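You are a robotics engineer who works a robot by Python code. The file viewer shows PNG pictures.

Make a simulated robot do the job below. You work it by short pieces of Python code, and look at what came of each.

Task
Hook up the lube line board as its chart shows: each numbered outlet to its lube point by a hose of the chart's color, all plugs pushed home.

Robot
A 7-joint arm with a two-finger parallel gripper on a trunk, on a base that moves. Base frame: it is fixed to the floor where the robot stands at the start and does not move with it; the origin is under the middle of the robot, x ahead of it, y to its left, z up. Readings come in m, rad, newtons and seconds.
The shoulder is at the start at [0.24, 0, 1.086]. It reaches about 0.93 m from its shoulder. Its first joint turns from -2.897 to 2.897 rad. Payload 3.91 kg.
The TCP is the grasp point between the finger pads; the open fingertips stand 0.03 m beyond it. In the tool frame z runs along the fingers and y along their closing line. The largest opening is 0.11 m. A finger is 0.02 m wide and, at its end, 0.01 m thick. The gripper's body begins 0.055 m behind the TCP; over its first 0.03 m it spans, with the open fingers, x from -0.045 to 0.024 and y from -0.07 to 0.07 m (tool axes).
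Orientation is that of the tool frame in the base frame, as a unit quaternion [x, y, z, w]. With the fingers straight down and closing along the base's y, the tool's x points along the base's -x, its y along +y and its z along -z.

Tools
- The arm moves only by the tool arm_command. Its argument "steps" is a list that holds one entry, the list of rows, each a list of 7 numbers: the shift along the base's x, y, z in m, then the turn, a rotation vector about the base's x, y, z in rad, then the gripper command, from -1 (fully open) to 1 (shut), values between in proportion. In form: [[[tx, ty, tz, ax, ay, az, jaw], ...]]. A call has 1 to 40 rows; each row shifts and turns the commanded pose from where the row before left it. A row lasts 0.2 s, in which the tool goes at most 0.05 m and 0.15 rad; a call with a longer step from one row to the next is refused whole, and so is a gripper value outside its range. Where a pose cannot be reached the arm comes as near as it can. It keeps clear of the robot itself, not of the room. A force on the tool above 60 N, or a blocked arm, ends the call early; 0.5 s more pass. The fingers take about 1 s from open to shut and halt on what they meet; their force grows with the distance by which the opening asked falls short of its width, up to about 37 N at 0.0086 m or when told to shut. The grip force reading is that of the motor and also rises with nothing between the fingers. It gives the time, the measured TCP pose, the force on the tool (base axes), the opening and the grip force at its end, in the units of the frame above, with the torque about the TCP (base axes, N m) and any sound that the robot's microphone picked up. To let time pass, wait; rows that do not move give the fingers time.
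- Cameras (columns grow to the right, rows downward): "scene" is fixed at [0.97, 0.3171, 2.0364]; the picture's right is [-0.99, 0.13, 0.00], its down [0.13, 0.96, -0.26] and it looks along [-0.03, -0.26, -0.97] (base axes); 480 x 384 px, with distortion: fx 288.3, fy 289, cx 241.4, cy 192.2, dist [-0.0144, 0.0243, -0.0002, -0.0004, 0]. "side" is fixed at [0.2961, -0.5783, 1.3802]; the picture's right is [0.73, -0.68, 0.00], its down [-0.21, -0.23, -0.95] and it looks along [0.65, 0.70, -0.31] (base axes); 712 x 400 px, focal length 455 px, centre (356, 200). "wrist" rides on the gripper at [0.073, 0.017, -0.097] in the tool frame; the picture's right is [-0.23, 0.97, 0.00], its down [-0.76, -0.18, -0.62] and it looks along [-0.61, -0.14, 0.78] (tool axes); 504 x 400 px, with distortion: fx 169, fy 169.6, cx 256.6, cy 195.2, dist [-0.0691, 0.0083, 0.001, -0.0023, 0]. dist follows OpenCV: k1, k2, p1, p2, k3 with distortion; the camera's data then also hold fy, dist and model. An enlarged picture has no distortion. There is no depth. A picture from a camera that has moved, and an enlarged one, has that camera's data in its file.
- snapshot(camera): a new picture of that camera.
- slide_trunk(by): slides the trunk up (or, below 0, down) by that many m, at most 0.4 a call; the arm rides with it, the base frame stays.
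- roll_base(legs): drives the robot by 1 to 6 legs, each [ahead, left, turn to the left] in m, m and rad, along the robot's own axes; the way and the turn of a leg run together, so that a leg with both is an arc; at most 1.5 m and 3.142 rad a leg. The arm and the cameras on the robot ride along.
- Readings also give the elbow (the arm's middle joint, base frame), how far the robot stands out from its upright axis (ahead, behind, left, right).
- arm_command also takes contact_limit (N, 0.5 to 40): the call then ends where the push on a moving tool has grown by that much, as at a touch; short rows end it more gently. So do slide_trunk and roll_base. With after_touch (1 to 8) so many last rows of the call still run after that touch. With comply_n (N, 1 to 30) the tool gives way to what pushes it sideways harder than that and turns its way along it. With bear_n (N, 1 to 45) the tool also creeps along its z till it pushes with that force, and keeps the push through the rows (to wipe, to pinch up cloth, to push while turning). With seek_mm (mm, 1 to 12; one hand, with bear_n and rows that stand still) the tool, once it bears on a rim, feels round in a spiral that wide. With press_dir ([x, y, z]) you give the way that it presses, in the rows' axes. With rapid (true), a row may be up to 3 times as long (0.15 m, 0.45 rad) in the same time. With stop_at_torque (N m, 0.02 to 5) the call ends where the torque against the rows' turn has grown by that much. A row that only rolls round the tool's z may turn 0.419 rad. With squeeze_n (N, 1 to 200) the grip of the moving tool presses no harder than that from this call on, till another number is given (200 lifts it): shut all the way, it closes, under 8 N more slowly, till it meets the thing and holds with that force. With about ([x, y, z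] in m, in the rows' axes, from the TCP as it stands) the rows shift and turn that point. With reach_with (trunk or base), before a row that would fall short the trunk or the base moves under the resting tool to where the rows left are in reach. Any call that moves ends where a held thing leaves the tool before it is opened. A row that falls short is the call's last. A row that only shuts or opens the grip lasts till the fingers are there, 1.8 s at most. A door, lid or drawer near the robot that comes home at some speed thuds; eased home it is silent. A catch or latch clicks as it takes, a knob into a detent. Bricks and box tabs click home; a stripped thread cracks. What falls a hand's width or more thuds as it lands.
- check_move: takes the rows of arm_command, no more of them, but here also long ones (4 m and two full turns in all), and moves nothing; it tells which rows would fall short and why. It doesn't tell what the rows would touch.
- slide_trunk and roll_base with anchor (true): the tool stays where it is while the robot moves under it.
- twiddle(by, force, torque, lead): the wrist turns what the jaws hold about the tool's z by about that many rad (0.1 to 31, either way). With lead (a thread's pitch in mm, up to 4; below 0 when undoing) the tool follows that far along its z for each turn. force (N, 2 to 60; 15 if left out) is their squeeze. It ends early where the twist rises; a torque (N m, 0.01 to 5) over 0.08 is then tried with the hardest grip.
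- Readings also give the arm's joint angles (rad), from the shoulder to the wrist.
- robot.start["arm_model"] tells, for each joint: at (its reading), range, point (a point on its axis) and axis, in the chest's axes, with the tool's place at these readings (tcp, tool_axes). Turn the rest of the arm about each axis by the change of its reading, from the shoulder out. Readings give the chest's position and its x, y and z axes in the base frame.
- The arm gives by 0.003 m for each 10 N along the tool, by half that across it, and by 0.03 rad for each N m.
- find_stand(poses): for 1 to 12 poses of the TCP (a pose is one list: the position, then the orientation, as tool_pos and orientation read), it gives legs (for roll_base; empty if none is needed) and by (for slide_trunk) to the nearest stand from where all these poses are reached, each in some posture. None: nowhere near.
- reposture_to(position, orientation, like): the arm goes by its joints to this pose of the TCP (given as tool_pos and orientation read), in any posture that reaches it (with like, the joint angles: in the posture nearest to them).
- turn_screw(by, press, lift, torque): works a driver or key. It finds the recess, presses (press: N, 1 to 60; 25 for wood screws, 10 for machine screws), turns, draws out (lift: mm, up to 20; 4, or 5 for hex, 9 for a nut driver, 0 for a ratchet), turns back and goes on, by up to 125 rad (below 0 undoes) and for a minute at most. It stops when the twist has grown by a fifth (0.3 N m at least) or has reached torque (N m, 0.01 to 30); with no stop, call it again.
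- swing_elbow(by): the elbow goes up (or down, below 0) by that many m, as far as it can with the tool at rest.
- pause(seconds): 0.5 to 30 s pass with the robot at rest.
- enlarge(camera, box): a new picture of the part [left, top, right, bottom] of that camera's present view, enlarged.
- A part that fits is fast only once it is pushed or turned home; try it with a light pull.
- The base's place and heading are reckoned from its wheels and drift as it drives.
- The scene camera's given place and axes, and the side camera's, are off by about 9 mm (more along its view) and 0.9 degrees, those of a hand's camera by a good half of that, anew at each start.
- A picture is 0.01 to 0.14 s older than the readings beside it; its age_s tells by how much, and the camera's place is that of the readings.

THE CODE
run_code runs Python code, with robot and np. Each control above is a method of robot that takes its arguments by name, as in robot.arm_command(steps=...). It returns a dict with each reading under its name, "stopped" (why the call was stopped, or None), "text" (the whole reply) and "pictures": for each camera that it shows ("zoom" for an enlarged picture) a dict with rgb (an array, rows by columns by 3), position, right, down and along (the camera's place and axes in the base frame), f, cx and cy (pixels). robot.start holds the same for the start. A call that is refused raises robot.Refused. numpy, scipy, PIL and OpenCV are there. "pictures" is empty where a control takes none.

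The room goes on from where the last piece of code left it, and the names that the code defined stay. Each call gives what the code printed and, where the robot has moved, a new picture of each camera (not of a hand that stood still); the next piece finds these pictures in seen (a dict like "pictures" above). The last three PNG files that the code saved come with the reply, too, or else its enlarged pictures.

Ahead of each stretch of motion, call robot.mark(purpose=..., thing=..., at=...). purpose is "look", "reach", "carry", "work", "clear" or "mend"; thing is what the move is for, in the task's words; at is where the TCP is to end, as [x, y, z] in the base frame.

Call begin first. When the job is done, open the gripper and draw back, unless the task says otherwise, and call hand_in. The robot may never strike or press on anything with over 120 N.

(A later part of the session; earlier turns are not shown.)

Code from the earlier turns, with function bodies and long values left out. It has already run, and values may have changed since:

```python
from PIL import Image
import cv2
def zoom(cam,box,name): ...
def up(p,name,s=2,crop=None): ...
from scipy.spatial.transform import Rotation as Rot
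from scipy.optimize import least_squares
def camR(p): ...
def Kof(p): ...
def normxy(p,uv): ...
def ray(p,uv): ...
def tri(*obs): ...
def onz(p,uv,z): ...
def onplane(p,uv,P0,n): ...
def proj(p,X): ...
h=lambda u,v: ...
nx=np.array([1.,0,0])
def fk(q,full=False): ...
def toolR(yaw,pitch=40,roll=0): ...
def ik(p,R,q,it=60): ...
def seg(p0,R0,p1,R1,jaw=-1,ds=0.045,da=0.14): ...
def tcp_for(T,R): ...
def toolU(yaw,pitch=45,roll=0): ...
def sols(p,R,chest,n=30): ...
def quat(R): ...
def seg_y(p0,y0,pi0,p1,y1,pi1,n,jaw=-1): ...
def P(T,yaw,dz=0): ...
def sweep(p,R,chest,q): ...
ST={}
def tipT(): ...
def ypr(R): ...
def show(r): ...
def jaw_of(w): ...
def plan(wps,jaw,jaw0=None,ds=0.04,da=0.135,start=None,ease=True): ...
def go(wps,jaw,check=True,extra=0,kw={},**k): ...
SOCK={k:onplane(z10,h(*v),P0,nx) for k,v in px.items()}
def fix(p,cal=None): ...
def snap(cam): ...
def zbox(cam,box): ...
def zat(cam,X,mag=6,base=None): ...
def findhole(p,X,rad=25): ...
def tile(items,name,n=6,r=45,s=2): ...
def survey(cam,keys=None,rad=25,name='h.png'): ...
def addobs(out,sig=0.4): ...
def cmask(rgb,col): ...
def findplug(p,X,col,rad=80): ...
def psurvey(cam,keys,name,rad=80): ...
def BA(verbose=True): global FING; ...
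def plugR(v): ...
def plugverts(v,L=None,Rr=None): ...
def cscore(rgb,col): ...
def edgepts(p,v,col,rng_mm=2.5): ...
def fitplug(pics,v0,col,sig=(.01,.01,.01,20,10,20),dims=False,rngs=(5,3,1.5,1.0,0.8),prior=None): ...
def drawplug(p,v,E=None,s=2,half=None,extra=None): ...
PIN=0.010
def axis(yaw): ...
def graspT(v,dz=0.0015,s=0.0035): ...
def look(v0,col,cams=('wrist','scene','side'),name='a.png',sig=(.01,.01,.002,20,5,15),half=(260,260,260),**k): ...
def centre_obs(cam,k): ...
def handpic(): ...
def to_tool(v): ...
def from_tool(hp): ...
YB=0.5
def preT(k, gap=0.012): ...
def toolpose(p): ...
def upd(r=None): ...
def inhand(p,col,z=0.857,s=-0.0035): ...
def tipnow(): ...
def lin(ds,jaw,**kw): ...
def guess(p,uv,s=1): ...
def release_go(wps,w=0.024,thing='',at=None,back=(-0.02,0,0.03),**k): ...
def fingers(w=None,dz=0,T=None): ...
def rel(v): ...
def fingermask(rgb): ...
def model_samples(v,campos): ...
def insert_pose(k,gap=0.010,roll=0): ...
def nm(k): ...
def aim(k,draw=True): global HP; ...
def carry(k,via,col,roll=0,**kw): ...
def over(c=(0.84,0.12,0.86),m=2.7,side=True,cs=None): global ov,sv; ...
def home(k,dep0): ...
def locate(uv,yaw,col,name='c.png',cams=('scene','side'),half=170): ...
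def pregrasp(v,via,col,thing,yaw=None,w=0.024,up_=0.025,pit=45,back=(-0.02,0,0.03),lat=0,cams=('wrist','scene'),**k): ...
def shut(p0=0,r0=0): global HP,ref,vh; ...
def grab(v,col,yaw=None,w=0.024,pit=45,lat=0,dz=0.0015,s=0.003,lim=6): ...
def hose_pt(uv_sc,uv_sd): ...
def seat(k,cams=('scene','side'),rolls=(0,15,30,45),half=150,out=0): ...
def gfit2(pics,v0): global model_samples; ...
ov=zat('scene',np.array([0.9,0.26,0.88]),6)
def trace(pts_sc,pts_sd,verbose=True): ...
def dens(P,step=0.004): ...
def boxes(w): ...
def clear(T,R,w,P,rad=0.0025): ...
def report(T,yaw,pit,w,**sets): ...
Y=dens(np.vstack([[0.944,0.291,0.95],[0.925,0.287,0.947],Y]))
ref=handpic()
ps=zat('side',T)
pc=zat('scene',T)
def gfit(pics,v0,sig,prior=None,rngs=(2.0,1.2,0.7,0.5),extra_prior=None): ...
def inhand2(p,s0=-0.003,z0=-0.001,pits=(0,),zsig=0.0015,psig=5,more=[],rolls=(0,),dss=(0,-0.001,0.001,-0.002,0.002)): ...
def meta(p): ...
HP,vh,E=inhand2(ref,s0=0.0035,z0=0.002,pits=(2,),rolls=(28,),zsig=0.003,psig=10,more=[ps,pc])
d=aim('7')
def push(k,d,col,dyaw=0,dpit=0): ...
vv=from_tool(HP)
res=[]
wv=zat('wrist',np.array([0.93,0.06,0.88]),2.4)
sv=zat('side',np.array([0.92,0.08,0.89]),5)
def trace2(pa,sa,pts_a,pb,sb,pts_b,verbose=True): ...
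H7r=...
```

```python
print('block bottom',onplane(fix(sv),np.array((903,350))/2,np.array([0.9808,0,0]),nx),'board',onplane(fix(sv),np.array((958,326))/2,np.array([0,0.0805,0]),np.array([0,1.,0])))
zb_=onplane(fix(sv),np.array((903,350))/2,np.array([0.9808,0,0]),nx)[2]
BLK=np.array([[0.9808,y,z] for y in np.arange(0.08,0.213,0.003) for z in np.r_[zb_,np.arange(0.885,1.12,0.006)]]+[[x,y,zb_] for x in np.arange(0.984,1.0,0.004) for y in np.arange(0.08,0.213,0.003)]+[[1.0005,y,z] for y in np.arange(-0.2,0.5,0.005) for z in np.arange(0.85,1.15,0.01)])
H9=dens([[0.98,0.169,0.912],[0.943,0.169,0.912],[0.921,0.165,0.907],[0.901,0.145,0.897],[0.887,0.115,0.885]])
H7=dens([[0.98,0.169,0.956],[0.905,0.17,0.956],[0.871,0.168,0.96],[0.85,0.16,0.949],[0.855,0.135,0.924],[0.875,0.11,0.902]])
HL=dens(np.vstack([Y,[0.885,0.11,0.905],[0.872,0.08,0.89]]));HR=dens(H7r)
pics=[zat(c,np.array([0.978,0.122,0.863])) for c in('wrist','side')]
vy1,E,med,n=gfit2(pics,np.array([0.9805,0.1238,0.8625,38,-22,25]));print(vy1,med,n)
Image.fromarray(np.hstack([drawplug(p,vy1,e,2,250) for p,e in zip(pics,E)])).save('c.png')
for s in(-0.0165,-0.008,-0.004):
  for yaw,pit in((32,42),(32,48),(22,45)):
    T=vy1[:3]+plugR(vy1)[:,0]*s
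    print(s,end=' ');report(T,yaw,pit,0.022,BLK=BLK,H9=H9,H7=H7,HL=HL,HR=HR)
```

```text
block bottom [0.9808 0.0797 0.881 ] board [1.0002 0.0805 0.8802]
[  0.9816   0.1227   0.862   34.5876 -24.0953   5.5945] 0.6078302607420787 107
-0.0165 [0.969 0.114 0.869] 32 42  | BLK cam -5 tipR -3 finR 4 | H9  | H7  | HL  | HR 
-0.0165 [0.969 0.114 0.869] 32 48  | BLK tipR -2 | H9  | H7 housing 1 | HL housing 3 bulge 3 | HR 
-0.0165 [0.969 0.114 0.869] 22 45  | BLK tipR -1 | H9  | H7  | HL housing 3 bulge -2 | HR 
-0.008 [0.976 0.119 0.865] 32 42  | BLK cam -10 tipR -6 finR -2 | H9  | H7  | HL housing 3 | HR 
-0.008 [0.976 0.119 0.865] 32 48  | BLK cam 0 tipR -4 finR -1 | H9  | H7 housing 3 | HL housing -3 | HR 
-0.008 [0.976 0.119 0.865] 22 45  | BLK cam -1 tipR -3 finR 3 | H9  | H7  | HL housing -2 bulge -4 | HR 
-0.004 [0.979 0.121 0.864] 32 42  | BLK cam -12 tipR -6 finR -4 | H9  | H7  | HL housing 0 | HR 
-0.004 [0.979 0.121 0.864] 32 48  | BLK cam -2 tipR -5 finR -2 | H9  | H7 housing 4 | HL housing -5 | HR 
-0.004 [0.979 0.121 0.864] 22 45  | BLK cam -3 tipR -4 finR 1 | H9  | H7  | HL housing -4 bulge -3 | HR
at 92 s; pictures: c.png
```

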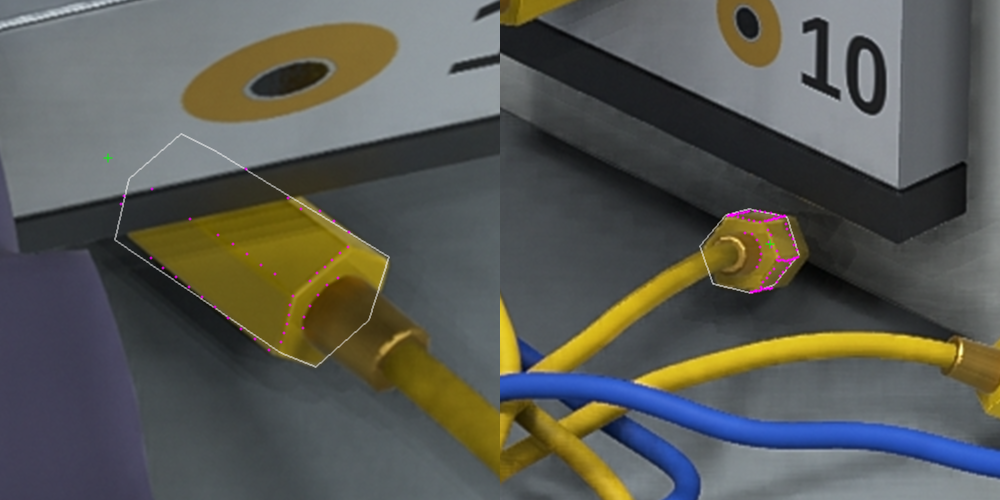

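```python
Tg=vy1[:3]+plugR(vy1)[:,0]*(-0.0185);Rg=toolU(23,46);print(Tg)
pre=Tg-0.028*Rg[:,2]+[0,0,0.003]
for T,y in(((0.935,0.13,0.975),10),((0.93,0.10,0.93),20),(pre,23),(Tg,23)): report(T,y,46,0.019,BLK=BLK,H9=H9,H7=H7,HL=HL,HR=HR)
r=release_go([(np.array([0.935,0.115,0.97]),12,48),(np.array([0.932,0.10,0.925]),22,46),(pre,23,46)],0.02,'yellow plug that lies under outlet 10',at=tcp_for(Tg,Rg),back=(-0.018,0,0.03),ds=0.03)
pics=[zat('wrist',vy1[:3])]
v2,E,med,n=gfit2(pics,vy1);print(v2-vy1,med,n)
Image.fromarray(drawplug(pics[0],v2,E[0],2,350)).save('c.png')
```

```text
[0.9677 0.1131 0.8696]
[0.935 0.13  0.975] 10 46  | BLK  | H9  | H7  | HL  | HR 
[0.93 0.1  0.93] 20 46  | BLK  | H9  | H7  | HL  | HR 
[0.949 0.105 0.892] 23 46  | BLK  | H9  | H7  | HL  | HR 
[0.968 0.113 0.87 ] 23 46  | BLK tipR 0 | H9  | H7 housing 4 | HL housing 4 bulge -2 | HR 
opened 0.0197
t 95.3 stop None | T [0.9466 0.1071 0.8916] ypr [23.1 45.9  0.2] F [-0.1, 0.7, 0.3] M [0.0, -0.01, 0.01] w 0.0197 gf 0.2
   q [-0.874, 1.796, 1.813, 1.99, 2.293, 1.29, -1.726] elbow [0.5936, 0.3258, 1.1611] chest [0.2422, 0.0764, 1.0904] []
[ 0.0003 -0.0017  0.0003 -1.1948  3.33   -3.5992] 0.6873507394964524 43
at 95 s; pictures: scene, wrist, side, c.png
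```

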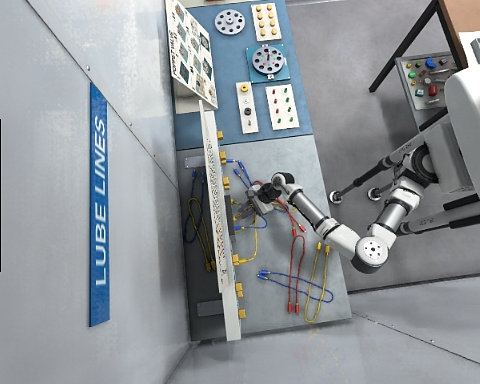

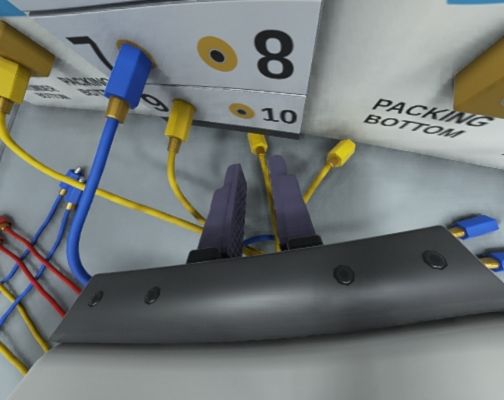

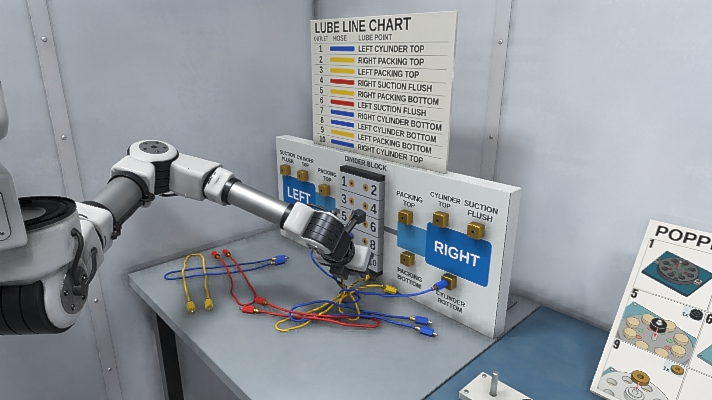

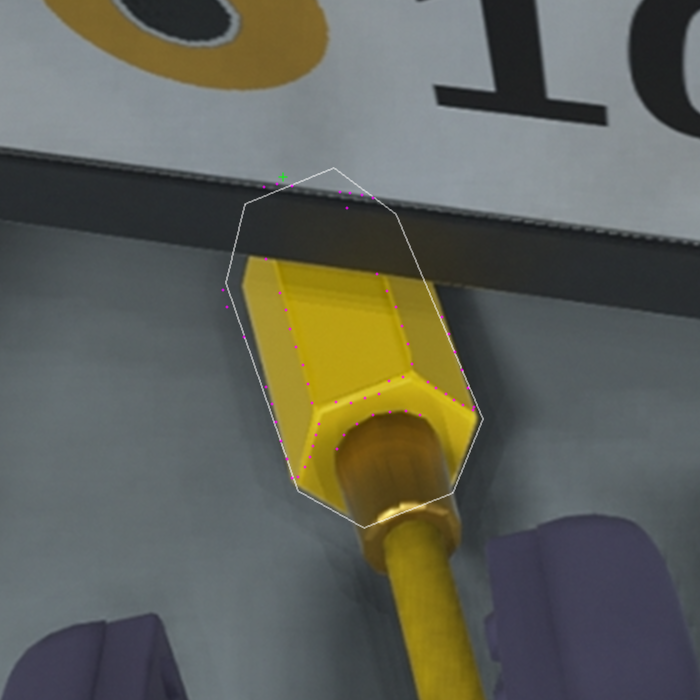

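```python
Tg=v2[:3]+plugR(v2)[:,0]*(-0.0185)+[0,0.0005,-0.0005];print(Tg)
r=go([(Tg,23,46)],jaw_of(0.02),ds=0.01,kw=dict(contact_limit=4))
if not r['stopped']:
    r=upd(robot.arm_command(steps=[[[0,0,0,0,0,0,1.0]]]));show(r)
up(zbox('wrist',[196,100,336,211]),'a.png',1.5)
```

```text
[0.9674 0.1119 0.8683]
t 96.9 stop None | T [0.9683 0.1097 0.8672] ypr [23.  45.7  0.2] F [0.3, 0.6, -0.2] M [-0.02, -0.01, -0.01] w 0.0197 gf 0.0
   q [-0.836, 1.749, 1.852, 1.909, 2.335, 1.253, -1.712] elbow [0.6064, 0.3191, 1.1438] chest [0.2423, 0.0764, 1.0904] []
t 97.7 stop None | T [0.9677 0.1098 0.8673] ypr [23.1 45.7  0.2] F [-0.2, 1.1, -0.6] M [0.02, 0.02, 0.07] w 0.0069 gf 37.7
   q [-0.836, 1.749, 1.852, 1.909, 2.335, 1.255, -1.712] elbow [0.6064, 0.3191, 1.1438] chest [0.2421, 0.0764, 1.0904] []
at 98 s; pictures: scene, wrist, side, a.png
```

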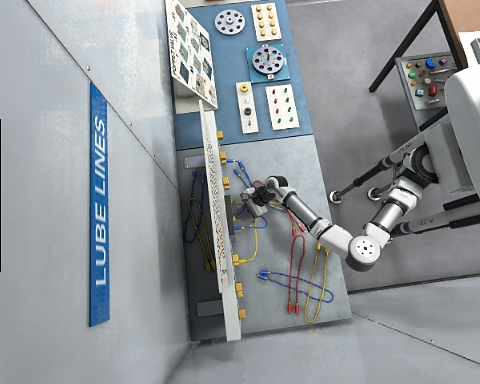

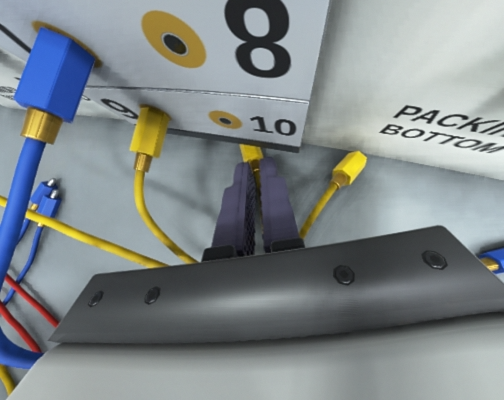

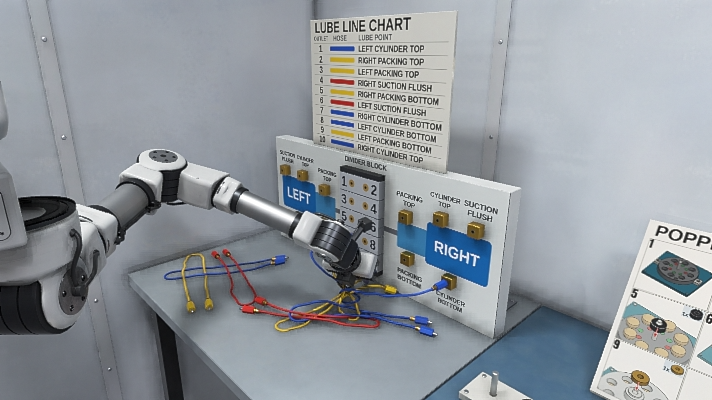

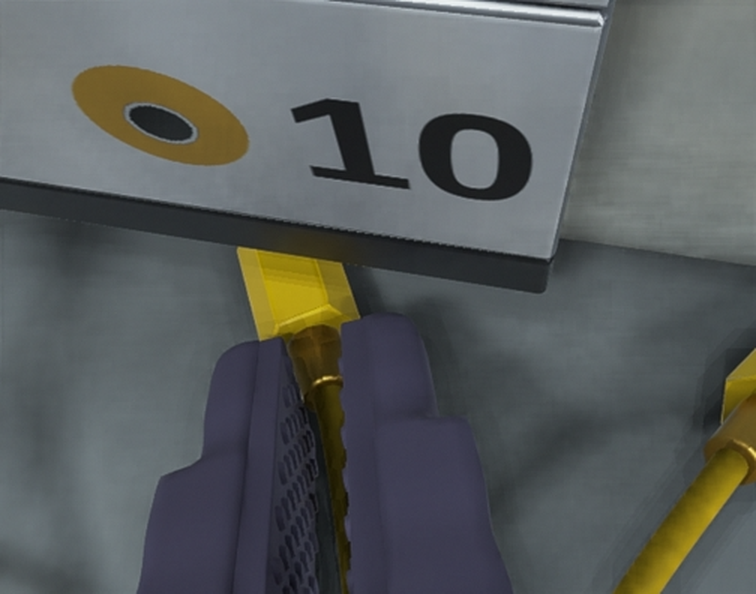

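```python
fin=np.array([0.805,-0.095,0.885])
robot.mark(purpose='carry',thing='yellow hose plug out from under outlet 10 to the free table',at=list(tcp_for(fin,toolU(-85,52))))
r=go([(np.array([0.944,0.097,0.875]),20,47),(np.array([0.934,0.065,0.915]),0,47),(np.array([0.912,0.005,0.942]),-35,47)],1.0,ds=0.022,da=0.11)
if r and np.linalg.norm(r['contact_force'])<4:
    r=go([(np.array([0.855,-0.05,0.93]),-65,48),(fin,-85,52)],1.0,ds=0.02,da=0.11,kw=dict(contact_limit=4.5))
over((0.86,0.05,0.86),3.2)
```

```text
t 100.3 stop None | T [0.9119 0.0068 0.9438] ypr [-34.7  47.1  -0.3] F [-0.7, 0.4, -0.9] M [0.02, -0.03, 0.0] w 0.0067 gf 37.0
   q [-1.084, 1.859, 1.7, 2.063, 1.808, 0.574, -0.6] elbow [0.5356, 0.3664, 1.1865] chest [0.2428, 0.0764, 1.0876] []
t 106.7 stop None | T [ 0.8051 -0.0957  0.8826] ypr [-85.1  52.3  -0.2] F [0.8, 0.3, 0.0] M [0.07, -0.01, -0.02] w 0.0064 gf 36.6
   q [-1.033, 1.424, 1.635, 1.993, 1.155, 0.82, 0.757] elbow [0.5564, 0.3671, 1.032] chest [0.2435, 0.0775, 1.088] []
at 107 s; pictures: scene, wrist, side, a.png, b.png
```

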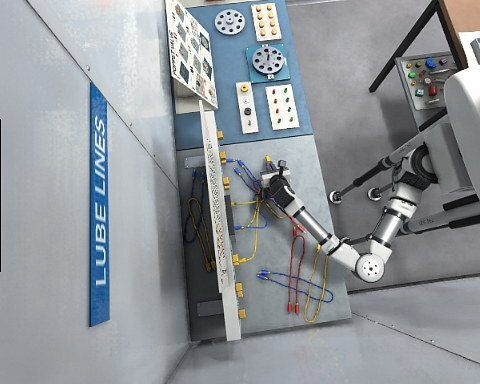

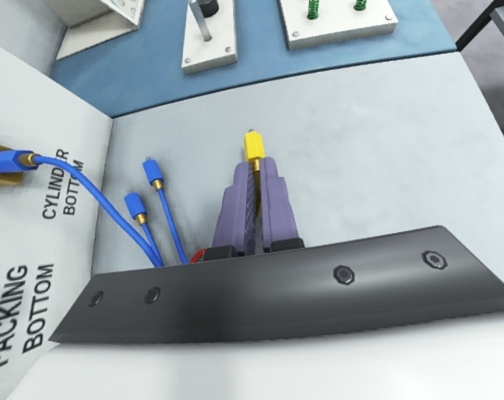

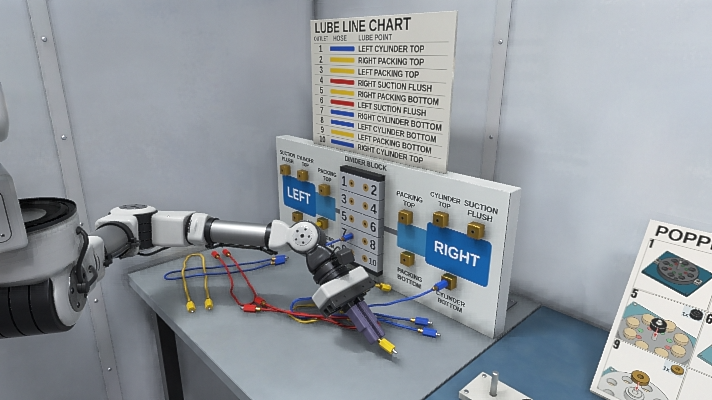

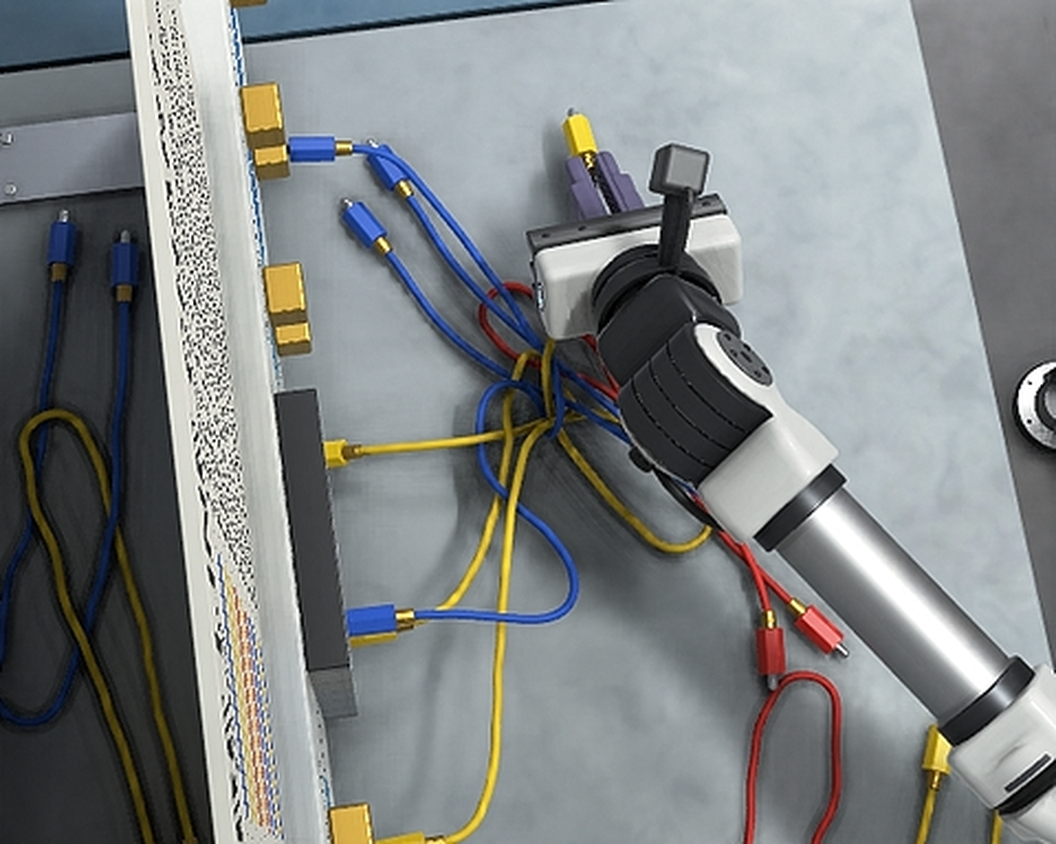

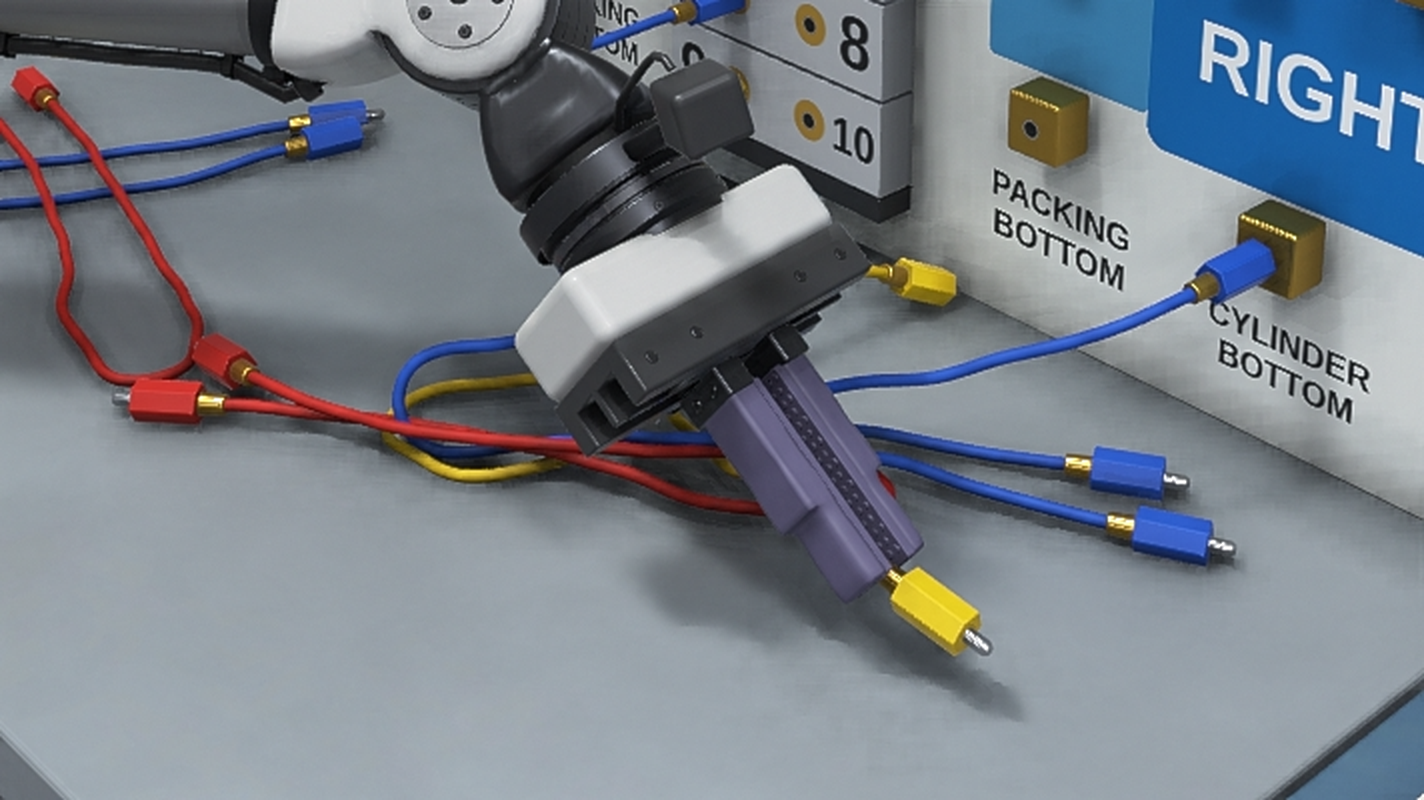

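```python
g=tri((fix(ov),np.array((322,454))/2.2),(fix(sv),np.array((924,281))/2));print(g)
vy2,pics=look(np.r_[g[0],0,-18,0],'y',cams=('side',),name='c.png',sig=(.004,.004,.002,10,10,30),rngs=(3,2,1.5,1),half=(200,))
print(tri((fix(ov),np.array((360,451))/2.2),(fix(sv),np.array((872,271))/2)))
r=go([(np.array([0.805,-0.094,0.869]),-85,53)],1.0,ds=0.01,kw=dict(contact_limit=3))
```

```text
(array([0.9831, 0.0553, 0.8628]), [0.0005, 0.0005])
plug [  0.9819   0.056    0.8624  -4.1053 -28.6752  -0.9189] sd [0.002  0.0019 0.0015 1.4134 0.3998 1.2152] rms 0.37 [55]
(array([0.9594, 0.06  , 0.8745]), [0.0022, 0.0022])
t 107.6 stop None | T [ 0.8045 -0.0944  0.8709] ypr [-85.   53.    0.2] F [0.7, 1.2, -0.2] M [0.02, 0.01, -0.02] w 0.0064 gf 36.8
   q [-1.044, 1.398, 1.656, 1.988, 1.168, 0.808, 0.785] elbow [0.5522, 0.3639, 1.0237] chest [0.2434, 0.0775, 1.088] []
at 108 s; pictures: scene, wrist, side, c.png
```

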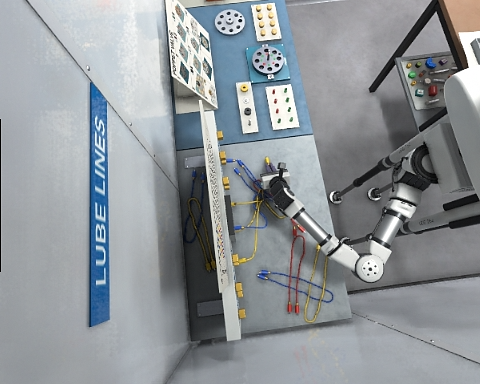

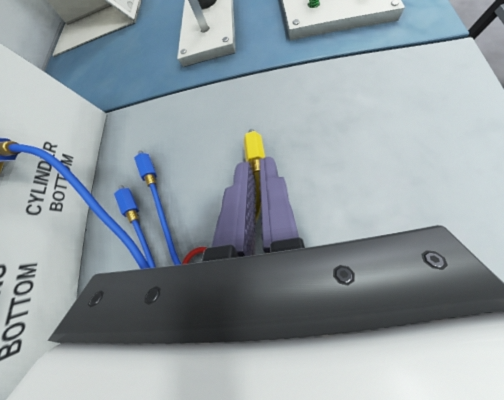

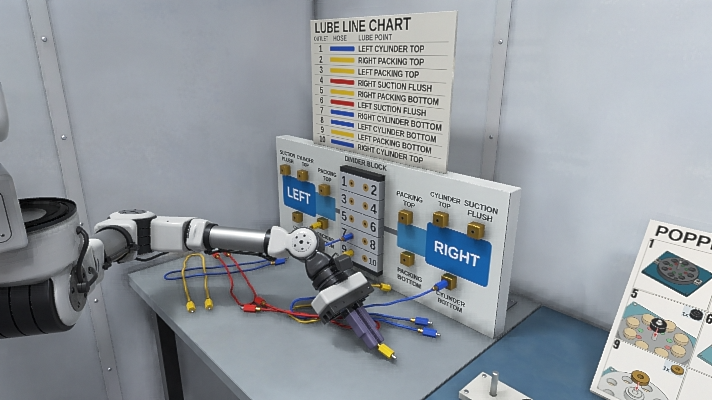

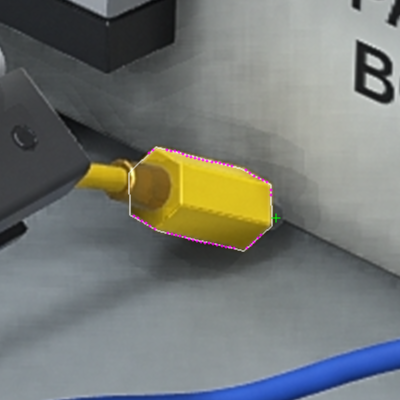

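```python
Tg=vy2[:3]+plugR(vy2)[:,0]*0.001;Rg=toolU(-6,40);pre=Tg-0.03*Rg[:,2]+[0,0,0.004]
report(Tg,-6,40,0.022,BLK=BLK,H9=H9,H7=H7,HL=HL)
r=release_go([(np.array([0.87,-0.03,0.975]),-45,45),(np.array([0.935,0.052,0.935]),-10,41),(pre,-6,40)],0.022,'second plug of the yellow hose',at=tcp_for(Tg,Rg),back=(0.0,0.005,0.04),ds=0.035)
if r:
    pics=[zat('wrist',vy2[:3]),zat('side',vy2[:3])]
    v2,sd,E,rms=fitplug(pics[:1],vy2,'y',sig=(.005,.005,.0007,10,5,20),rngs=(4,3,2,1.5,1));print(v2,rms)
    Image.fromarray(np.hstack([drawplug(p,v2,None,2,300) for p in pics])).save('c.png')
```

```text
[0.983 0.056 0.862] -6 40  | BLK tipL 0 finL 2 | H9  | H7  | HL 
opened 0.0223
t 112.2 stop None | T [0.9644 0.0557 0.8879] ypr [-5.7 39.9 -0.1] F [-0.2, 0.0, 0.1] M [0.04, -0.03, -0.01] w 0.0223 gf 0.1
   q [-0.922, 1.777, 1.766, 1.918, 2.082, 0.929, -1.145] elbow [0.5817, 0.3386, 1.1523] chest [0.2428, 0.0771, 1.086] []
[  0.9833   0.0563   0.8609 -11.0165 -30.1649  -0.5171] 0.44047866169130595
at 112 s; pictures: scene, wrist, side, c.png
```

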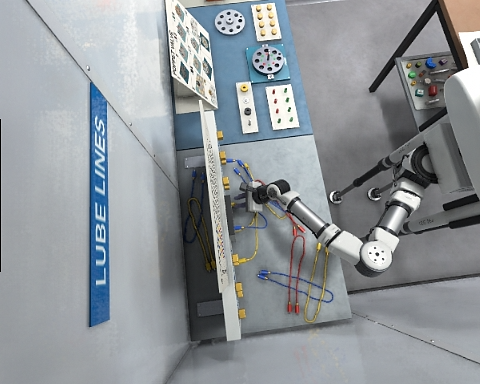

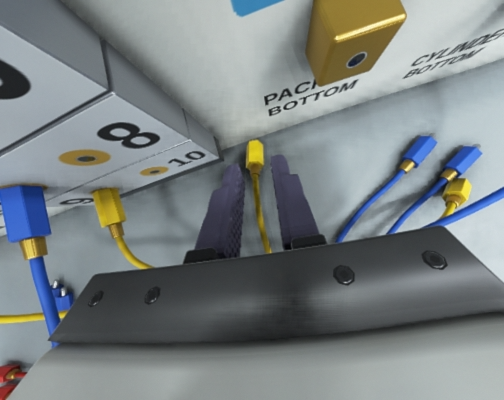

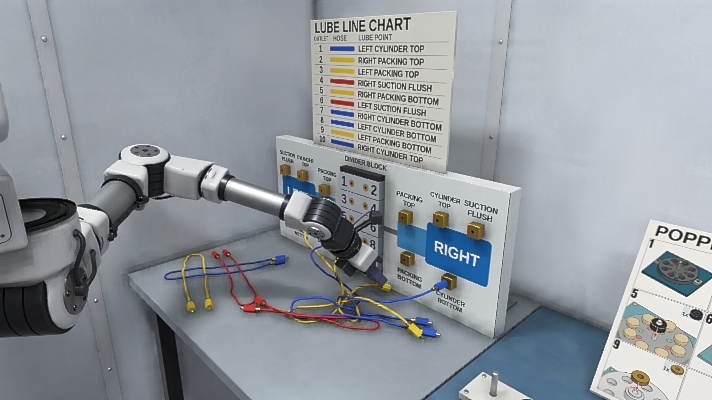

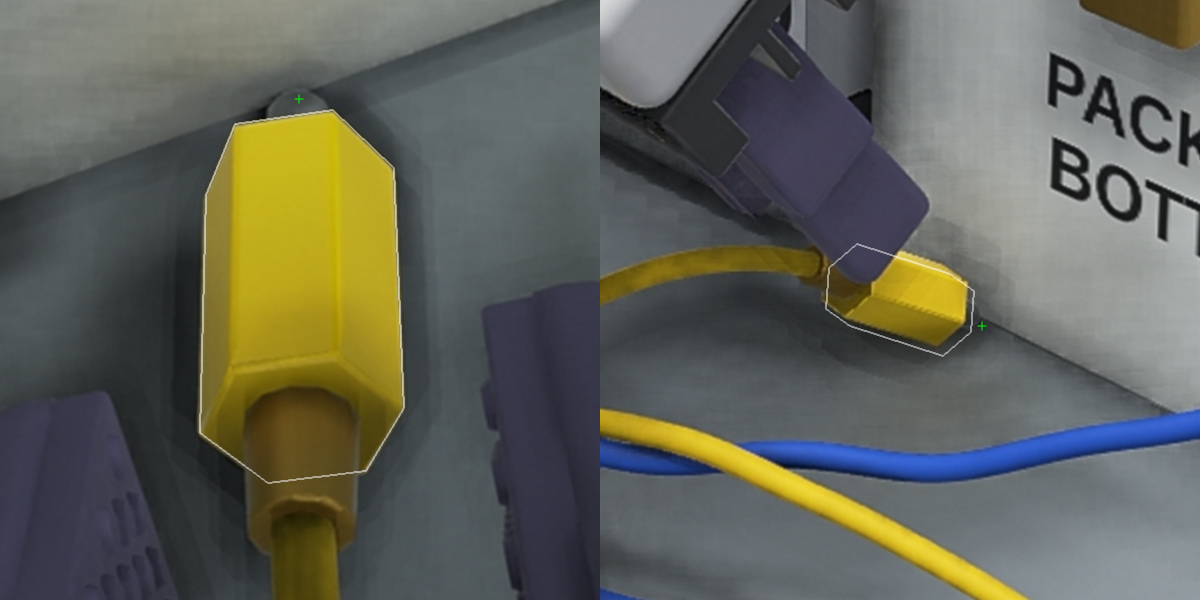

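```python
Tg=np.array([0.9828,0.0558,0.8622])
r=go([(Tg,-8,40)],jaw_of(0.022),ds=0.011,kw=dict(contact_limit=4))
if not r['stopped']:
    r=upd(robot.arm_command(steps=[[[0,0,0,0,0,0,1.0]]]));show(r)
    ref=handpic();HP,vh,E=inhand2(ref,s0=-0.0005,z0=0.0,pits=(-28,),rolls=(0,12,-12))
    Image.fromarray(drawplug(ref,vh,E[0])[:,200:800]).save('c.png')
```

```text
t 113.9 stop None | T [0.9825 0.0574 0.8621] ypr [-8.1 39.8 -0.1] F [0.6, -0.3, -0.4] M [-0.01, 0.02, 0.0] w 0.0223 gf 0.0
   q [-0.89, 1.73, 1.806, 1.84, 2.096, 0.871, -1.077] elbow [0.5932, 0.333, 1.1379] chest [0.2429, 0.0771, 1.0859] []
t 114.7 stop None | T [0.9827 0.0572 0.8622] ypr [-8.6 39.8 -0.1] F [0.5, 0.0, -0.2] M [-0.03, -0.01, 0.0] w 0.0144 gf 37.0
   q [-0.892, 1.73, 1.805, 1.838, 2.091, 0.864, -1.063] elbow [0.5929, 0.3339, 1.1359] chest [0.2429, 0.0771, 1.0859] []
in hand c [-1.5 -0.3  1.8] tip [18.3 -0.7 -9.9] ypr [ -1.2 -30.6  -0.5] med 0.46 82
in hand c [-1.8 -0.5  2.9] tip [17.9 -0.7 -9. ] ypr [ -0.8 -31.2   1.8] med 0.47 80
at 115 s; pictures: scene, wrist, side, c.png
```

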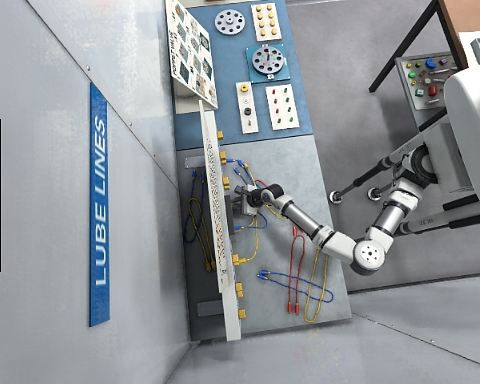

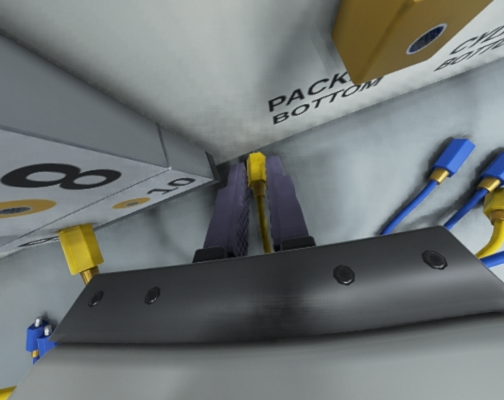

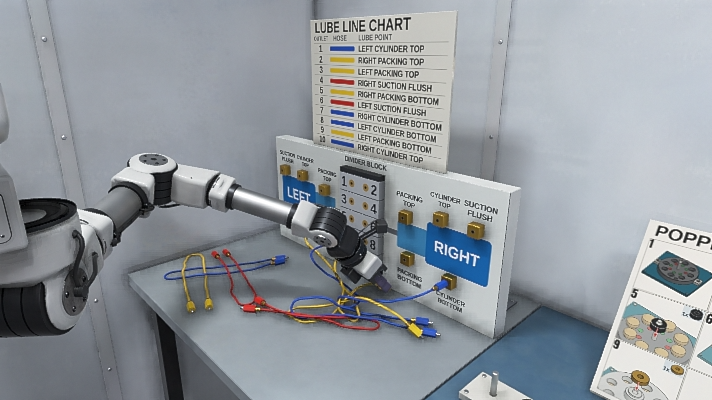

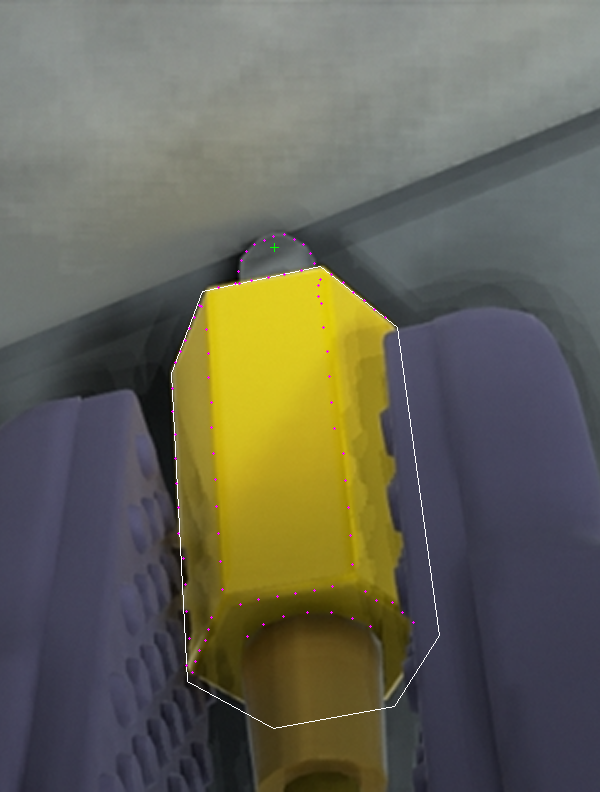

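```python
d=carry('RPB',[(np.array([0.962,0.045,0.885]),-10,45),(np.array([0.945,-0.015,0.935]),-15,56),(np.array([0.942,-0.055,0.972]),-15,66)],'yellow',ds=0.022)
```

```text
t 117.7 stop None | T [0.9522 0.0012 0.953 ] ypr [ 1.7 71.   0.1] F [0.7, 0.2, -0.5] M [-0.03, 0.03, -0.03] w 0.0144 gf 36.9
   q [-0.817, 1.784, 1.857, 2.168, 2.871, 1.251, -1.845] elbow [0.6105, 0.3107, 1.1532] chest [0.2433, 0.0766, 1.0897] []
hole-tip mm [ 8.   0.5 -2.4] by map [ 8.7  0.1 -2.4] plug ypr [0.8 0.6 0.2]
at 118 s; pictures: scene, wrist, side, aim.png
```

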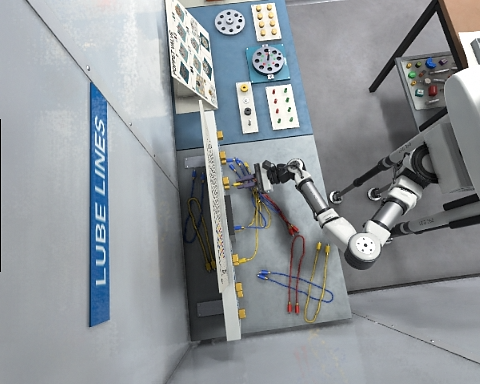

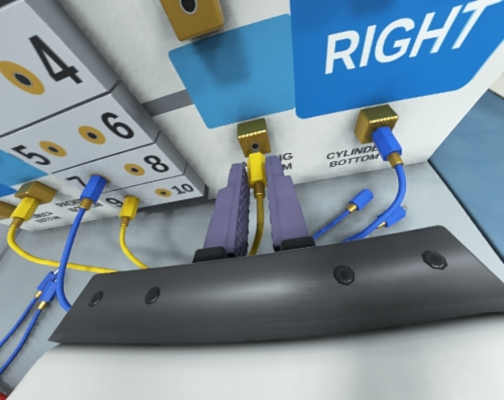

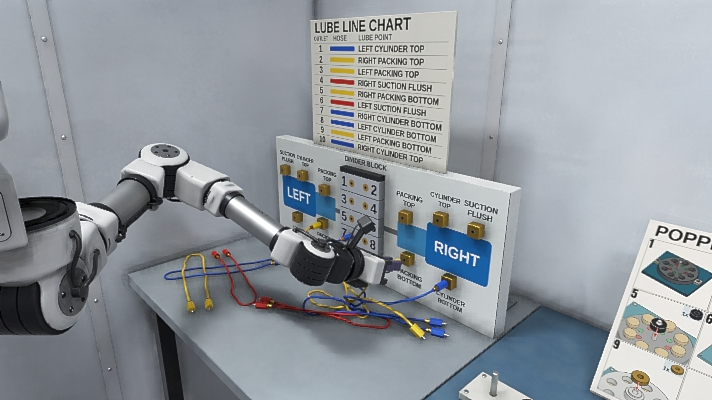

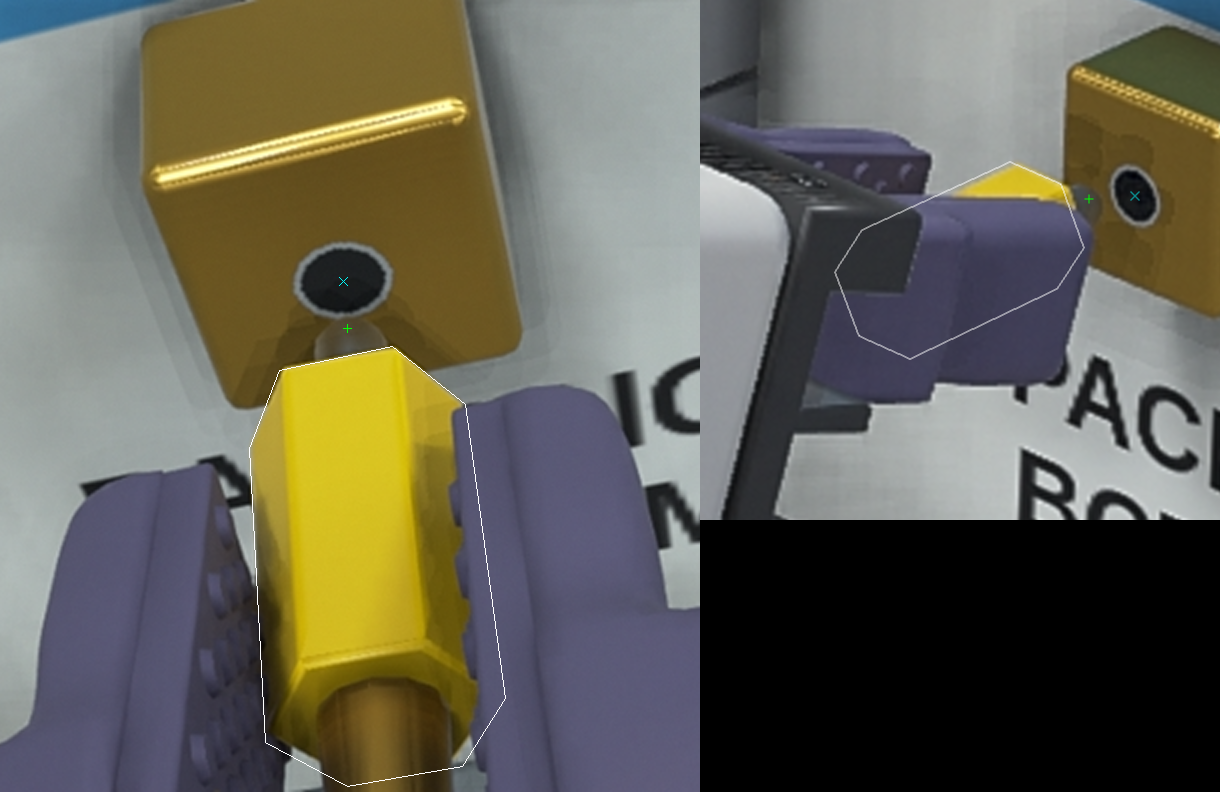

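```python
d[2]+=0.0004
push('RPB',d,'yellow');over((0.86,0.0,0.86),3.2)
```

```text
t 119.0 stop None | T [0.9629 0.0008 0.9496] ypr [ 1.7 70.6  0.1] F [-6.8, 2.0, -0.4] M [0.03, 0.04, 0.03] w 0.0144 gf 37.1
   q [-0.801, 1.792, 1.866, 2.128, 2.859, 1.222, -1.845] elbow [0.6126, 0.3064, 1.1586] chest [0.2418, 0.0777, 1.0879] []
   depth 2.7
t 120.0 stop None | T [0.969  0.0008 0.9511] ypr [ 1.7 70.1  0. ] F [-20.4, 1.2, -0.6] M [0.03, 0.22, -0.04] w 0.0143 gf 37.1
   q [-0.796, 1.789, 1.861, 2.103, 2.843, 1.199, -1.829] elbow [0.6156, 0.3059, 1.1547] chest [0.2411, 0.0755, 1.0876] [('heard', 'snap')]
   >> heard: snap
   depth 8.9 snap True
t 120.9 stop None | T [0.9687 0.0023 0.9508] ypr [ 1.6 71.   0.1] F [4.1, -0.8, 1.2] M [-0.05, -0.06, -0.16] w 0.0143 gf 36.8
   q [-0.798, 1.787, 1.871, 2.112, 2.871, 1.21, -1.845] elbow [0.6156, 0.3059, 1.1547] chest [0.2441, 0.0765, 1.0879] []
   pull 4.1 depth 8.5
at 121 s; pictures: scene, wrist, side, in.png, a.png, b.png
```

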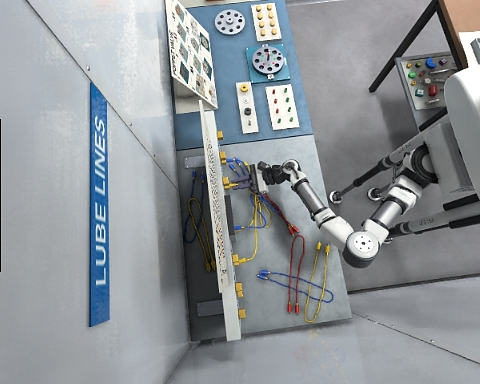

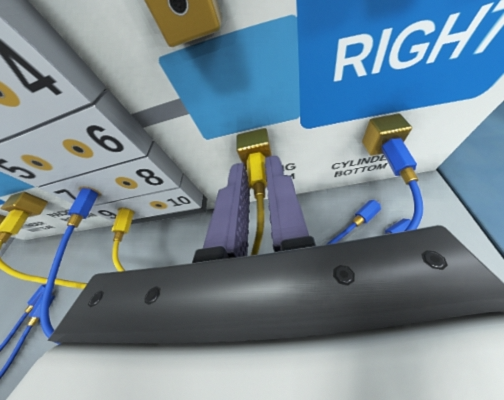

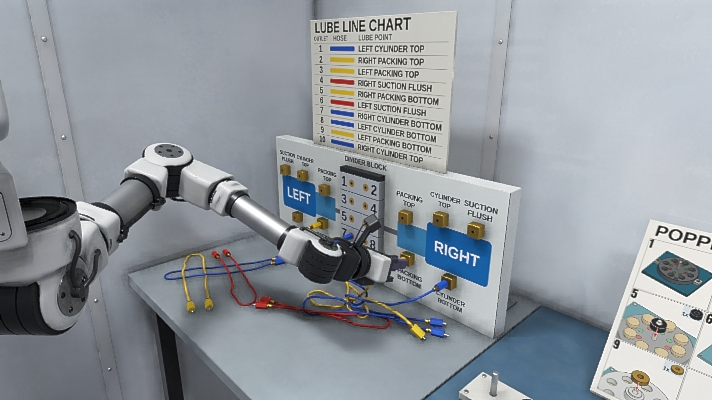

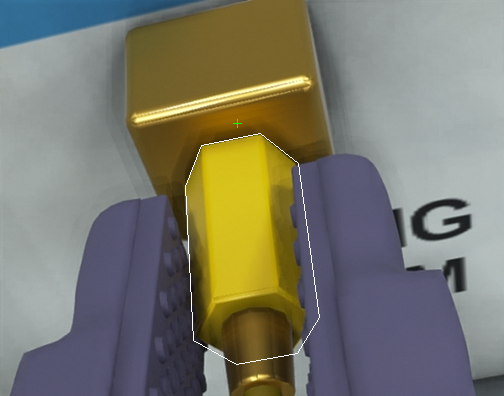

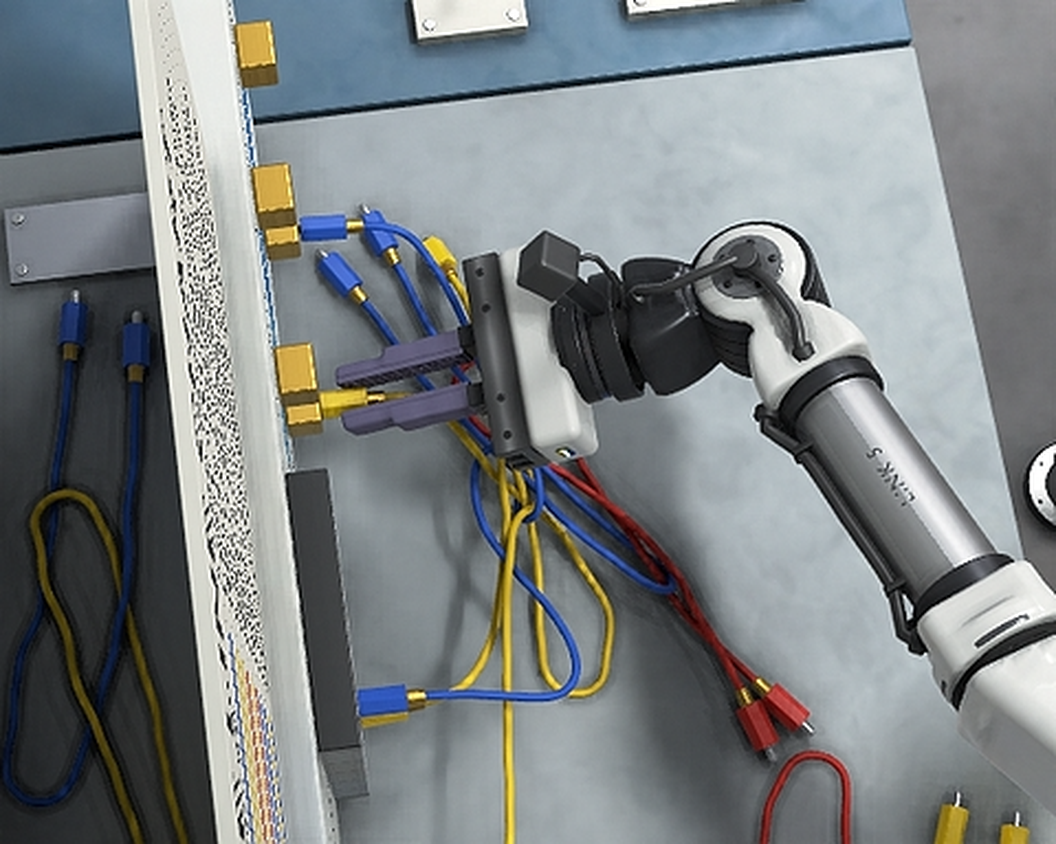

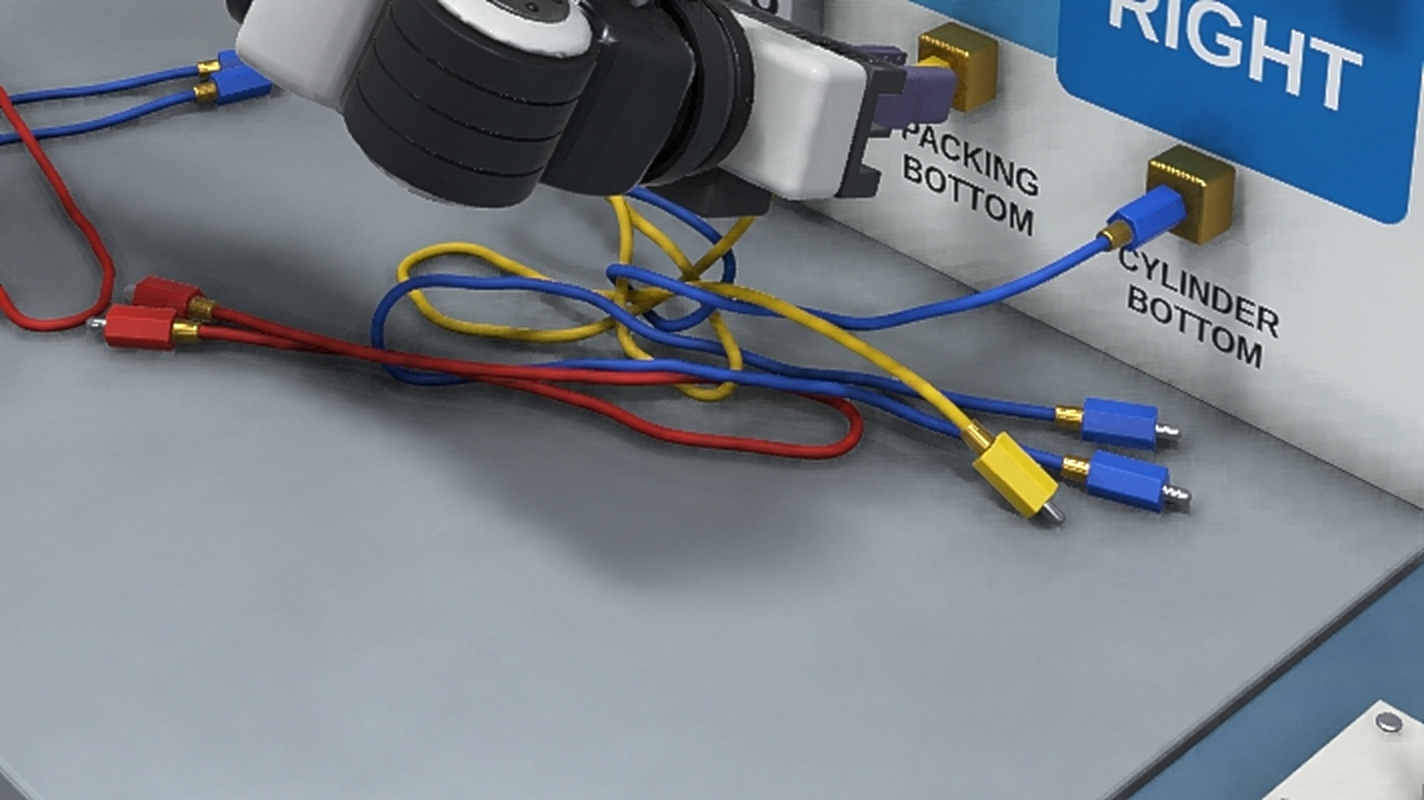

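```python
up(zat('scene',SOCK['RPB']+[-0.03,-0.04,-0.02]),'a.png',2.4)
vv=from_tool(HP);print('front-hole',vv[:3]+plugR(vv)[:,0]*0.013-SOCK['RPB'],vv[3:])
sv=zat('side',np.array([0.92,-0.06,0.89]),5);up(sv,'b.png',2)
```

```text
front-hole [-0.0022  0.0008  0.0002] [0.6237 0.6509 0.2838]
at 121 s; pictures: a.png, b.png
```

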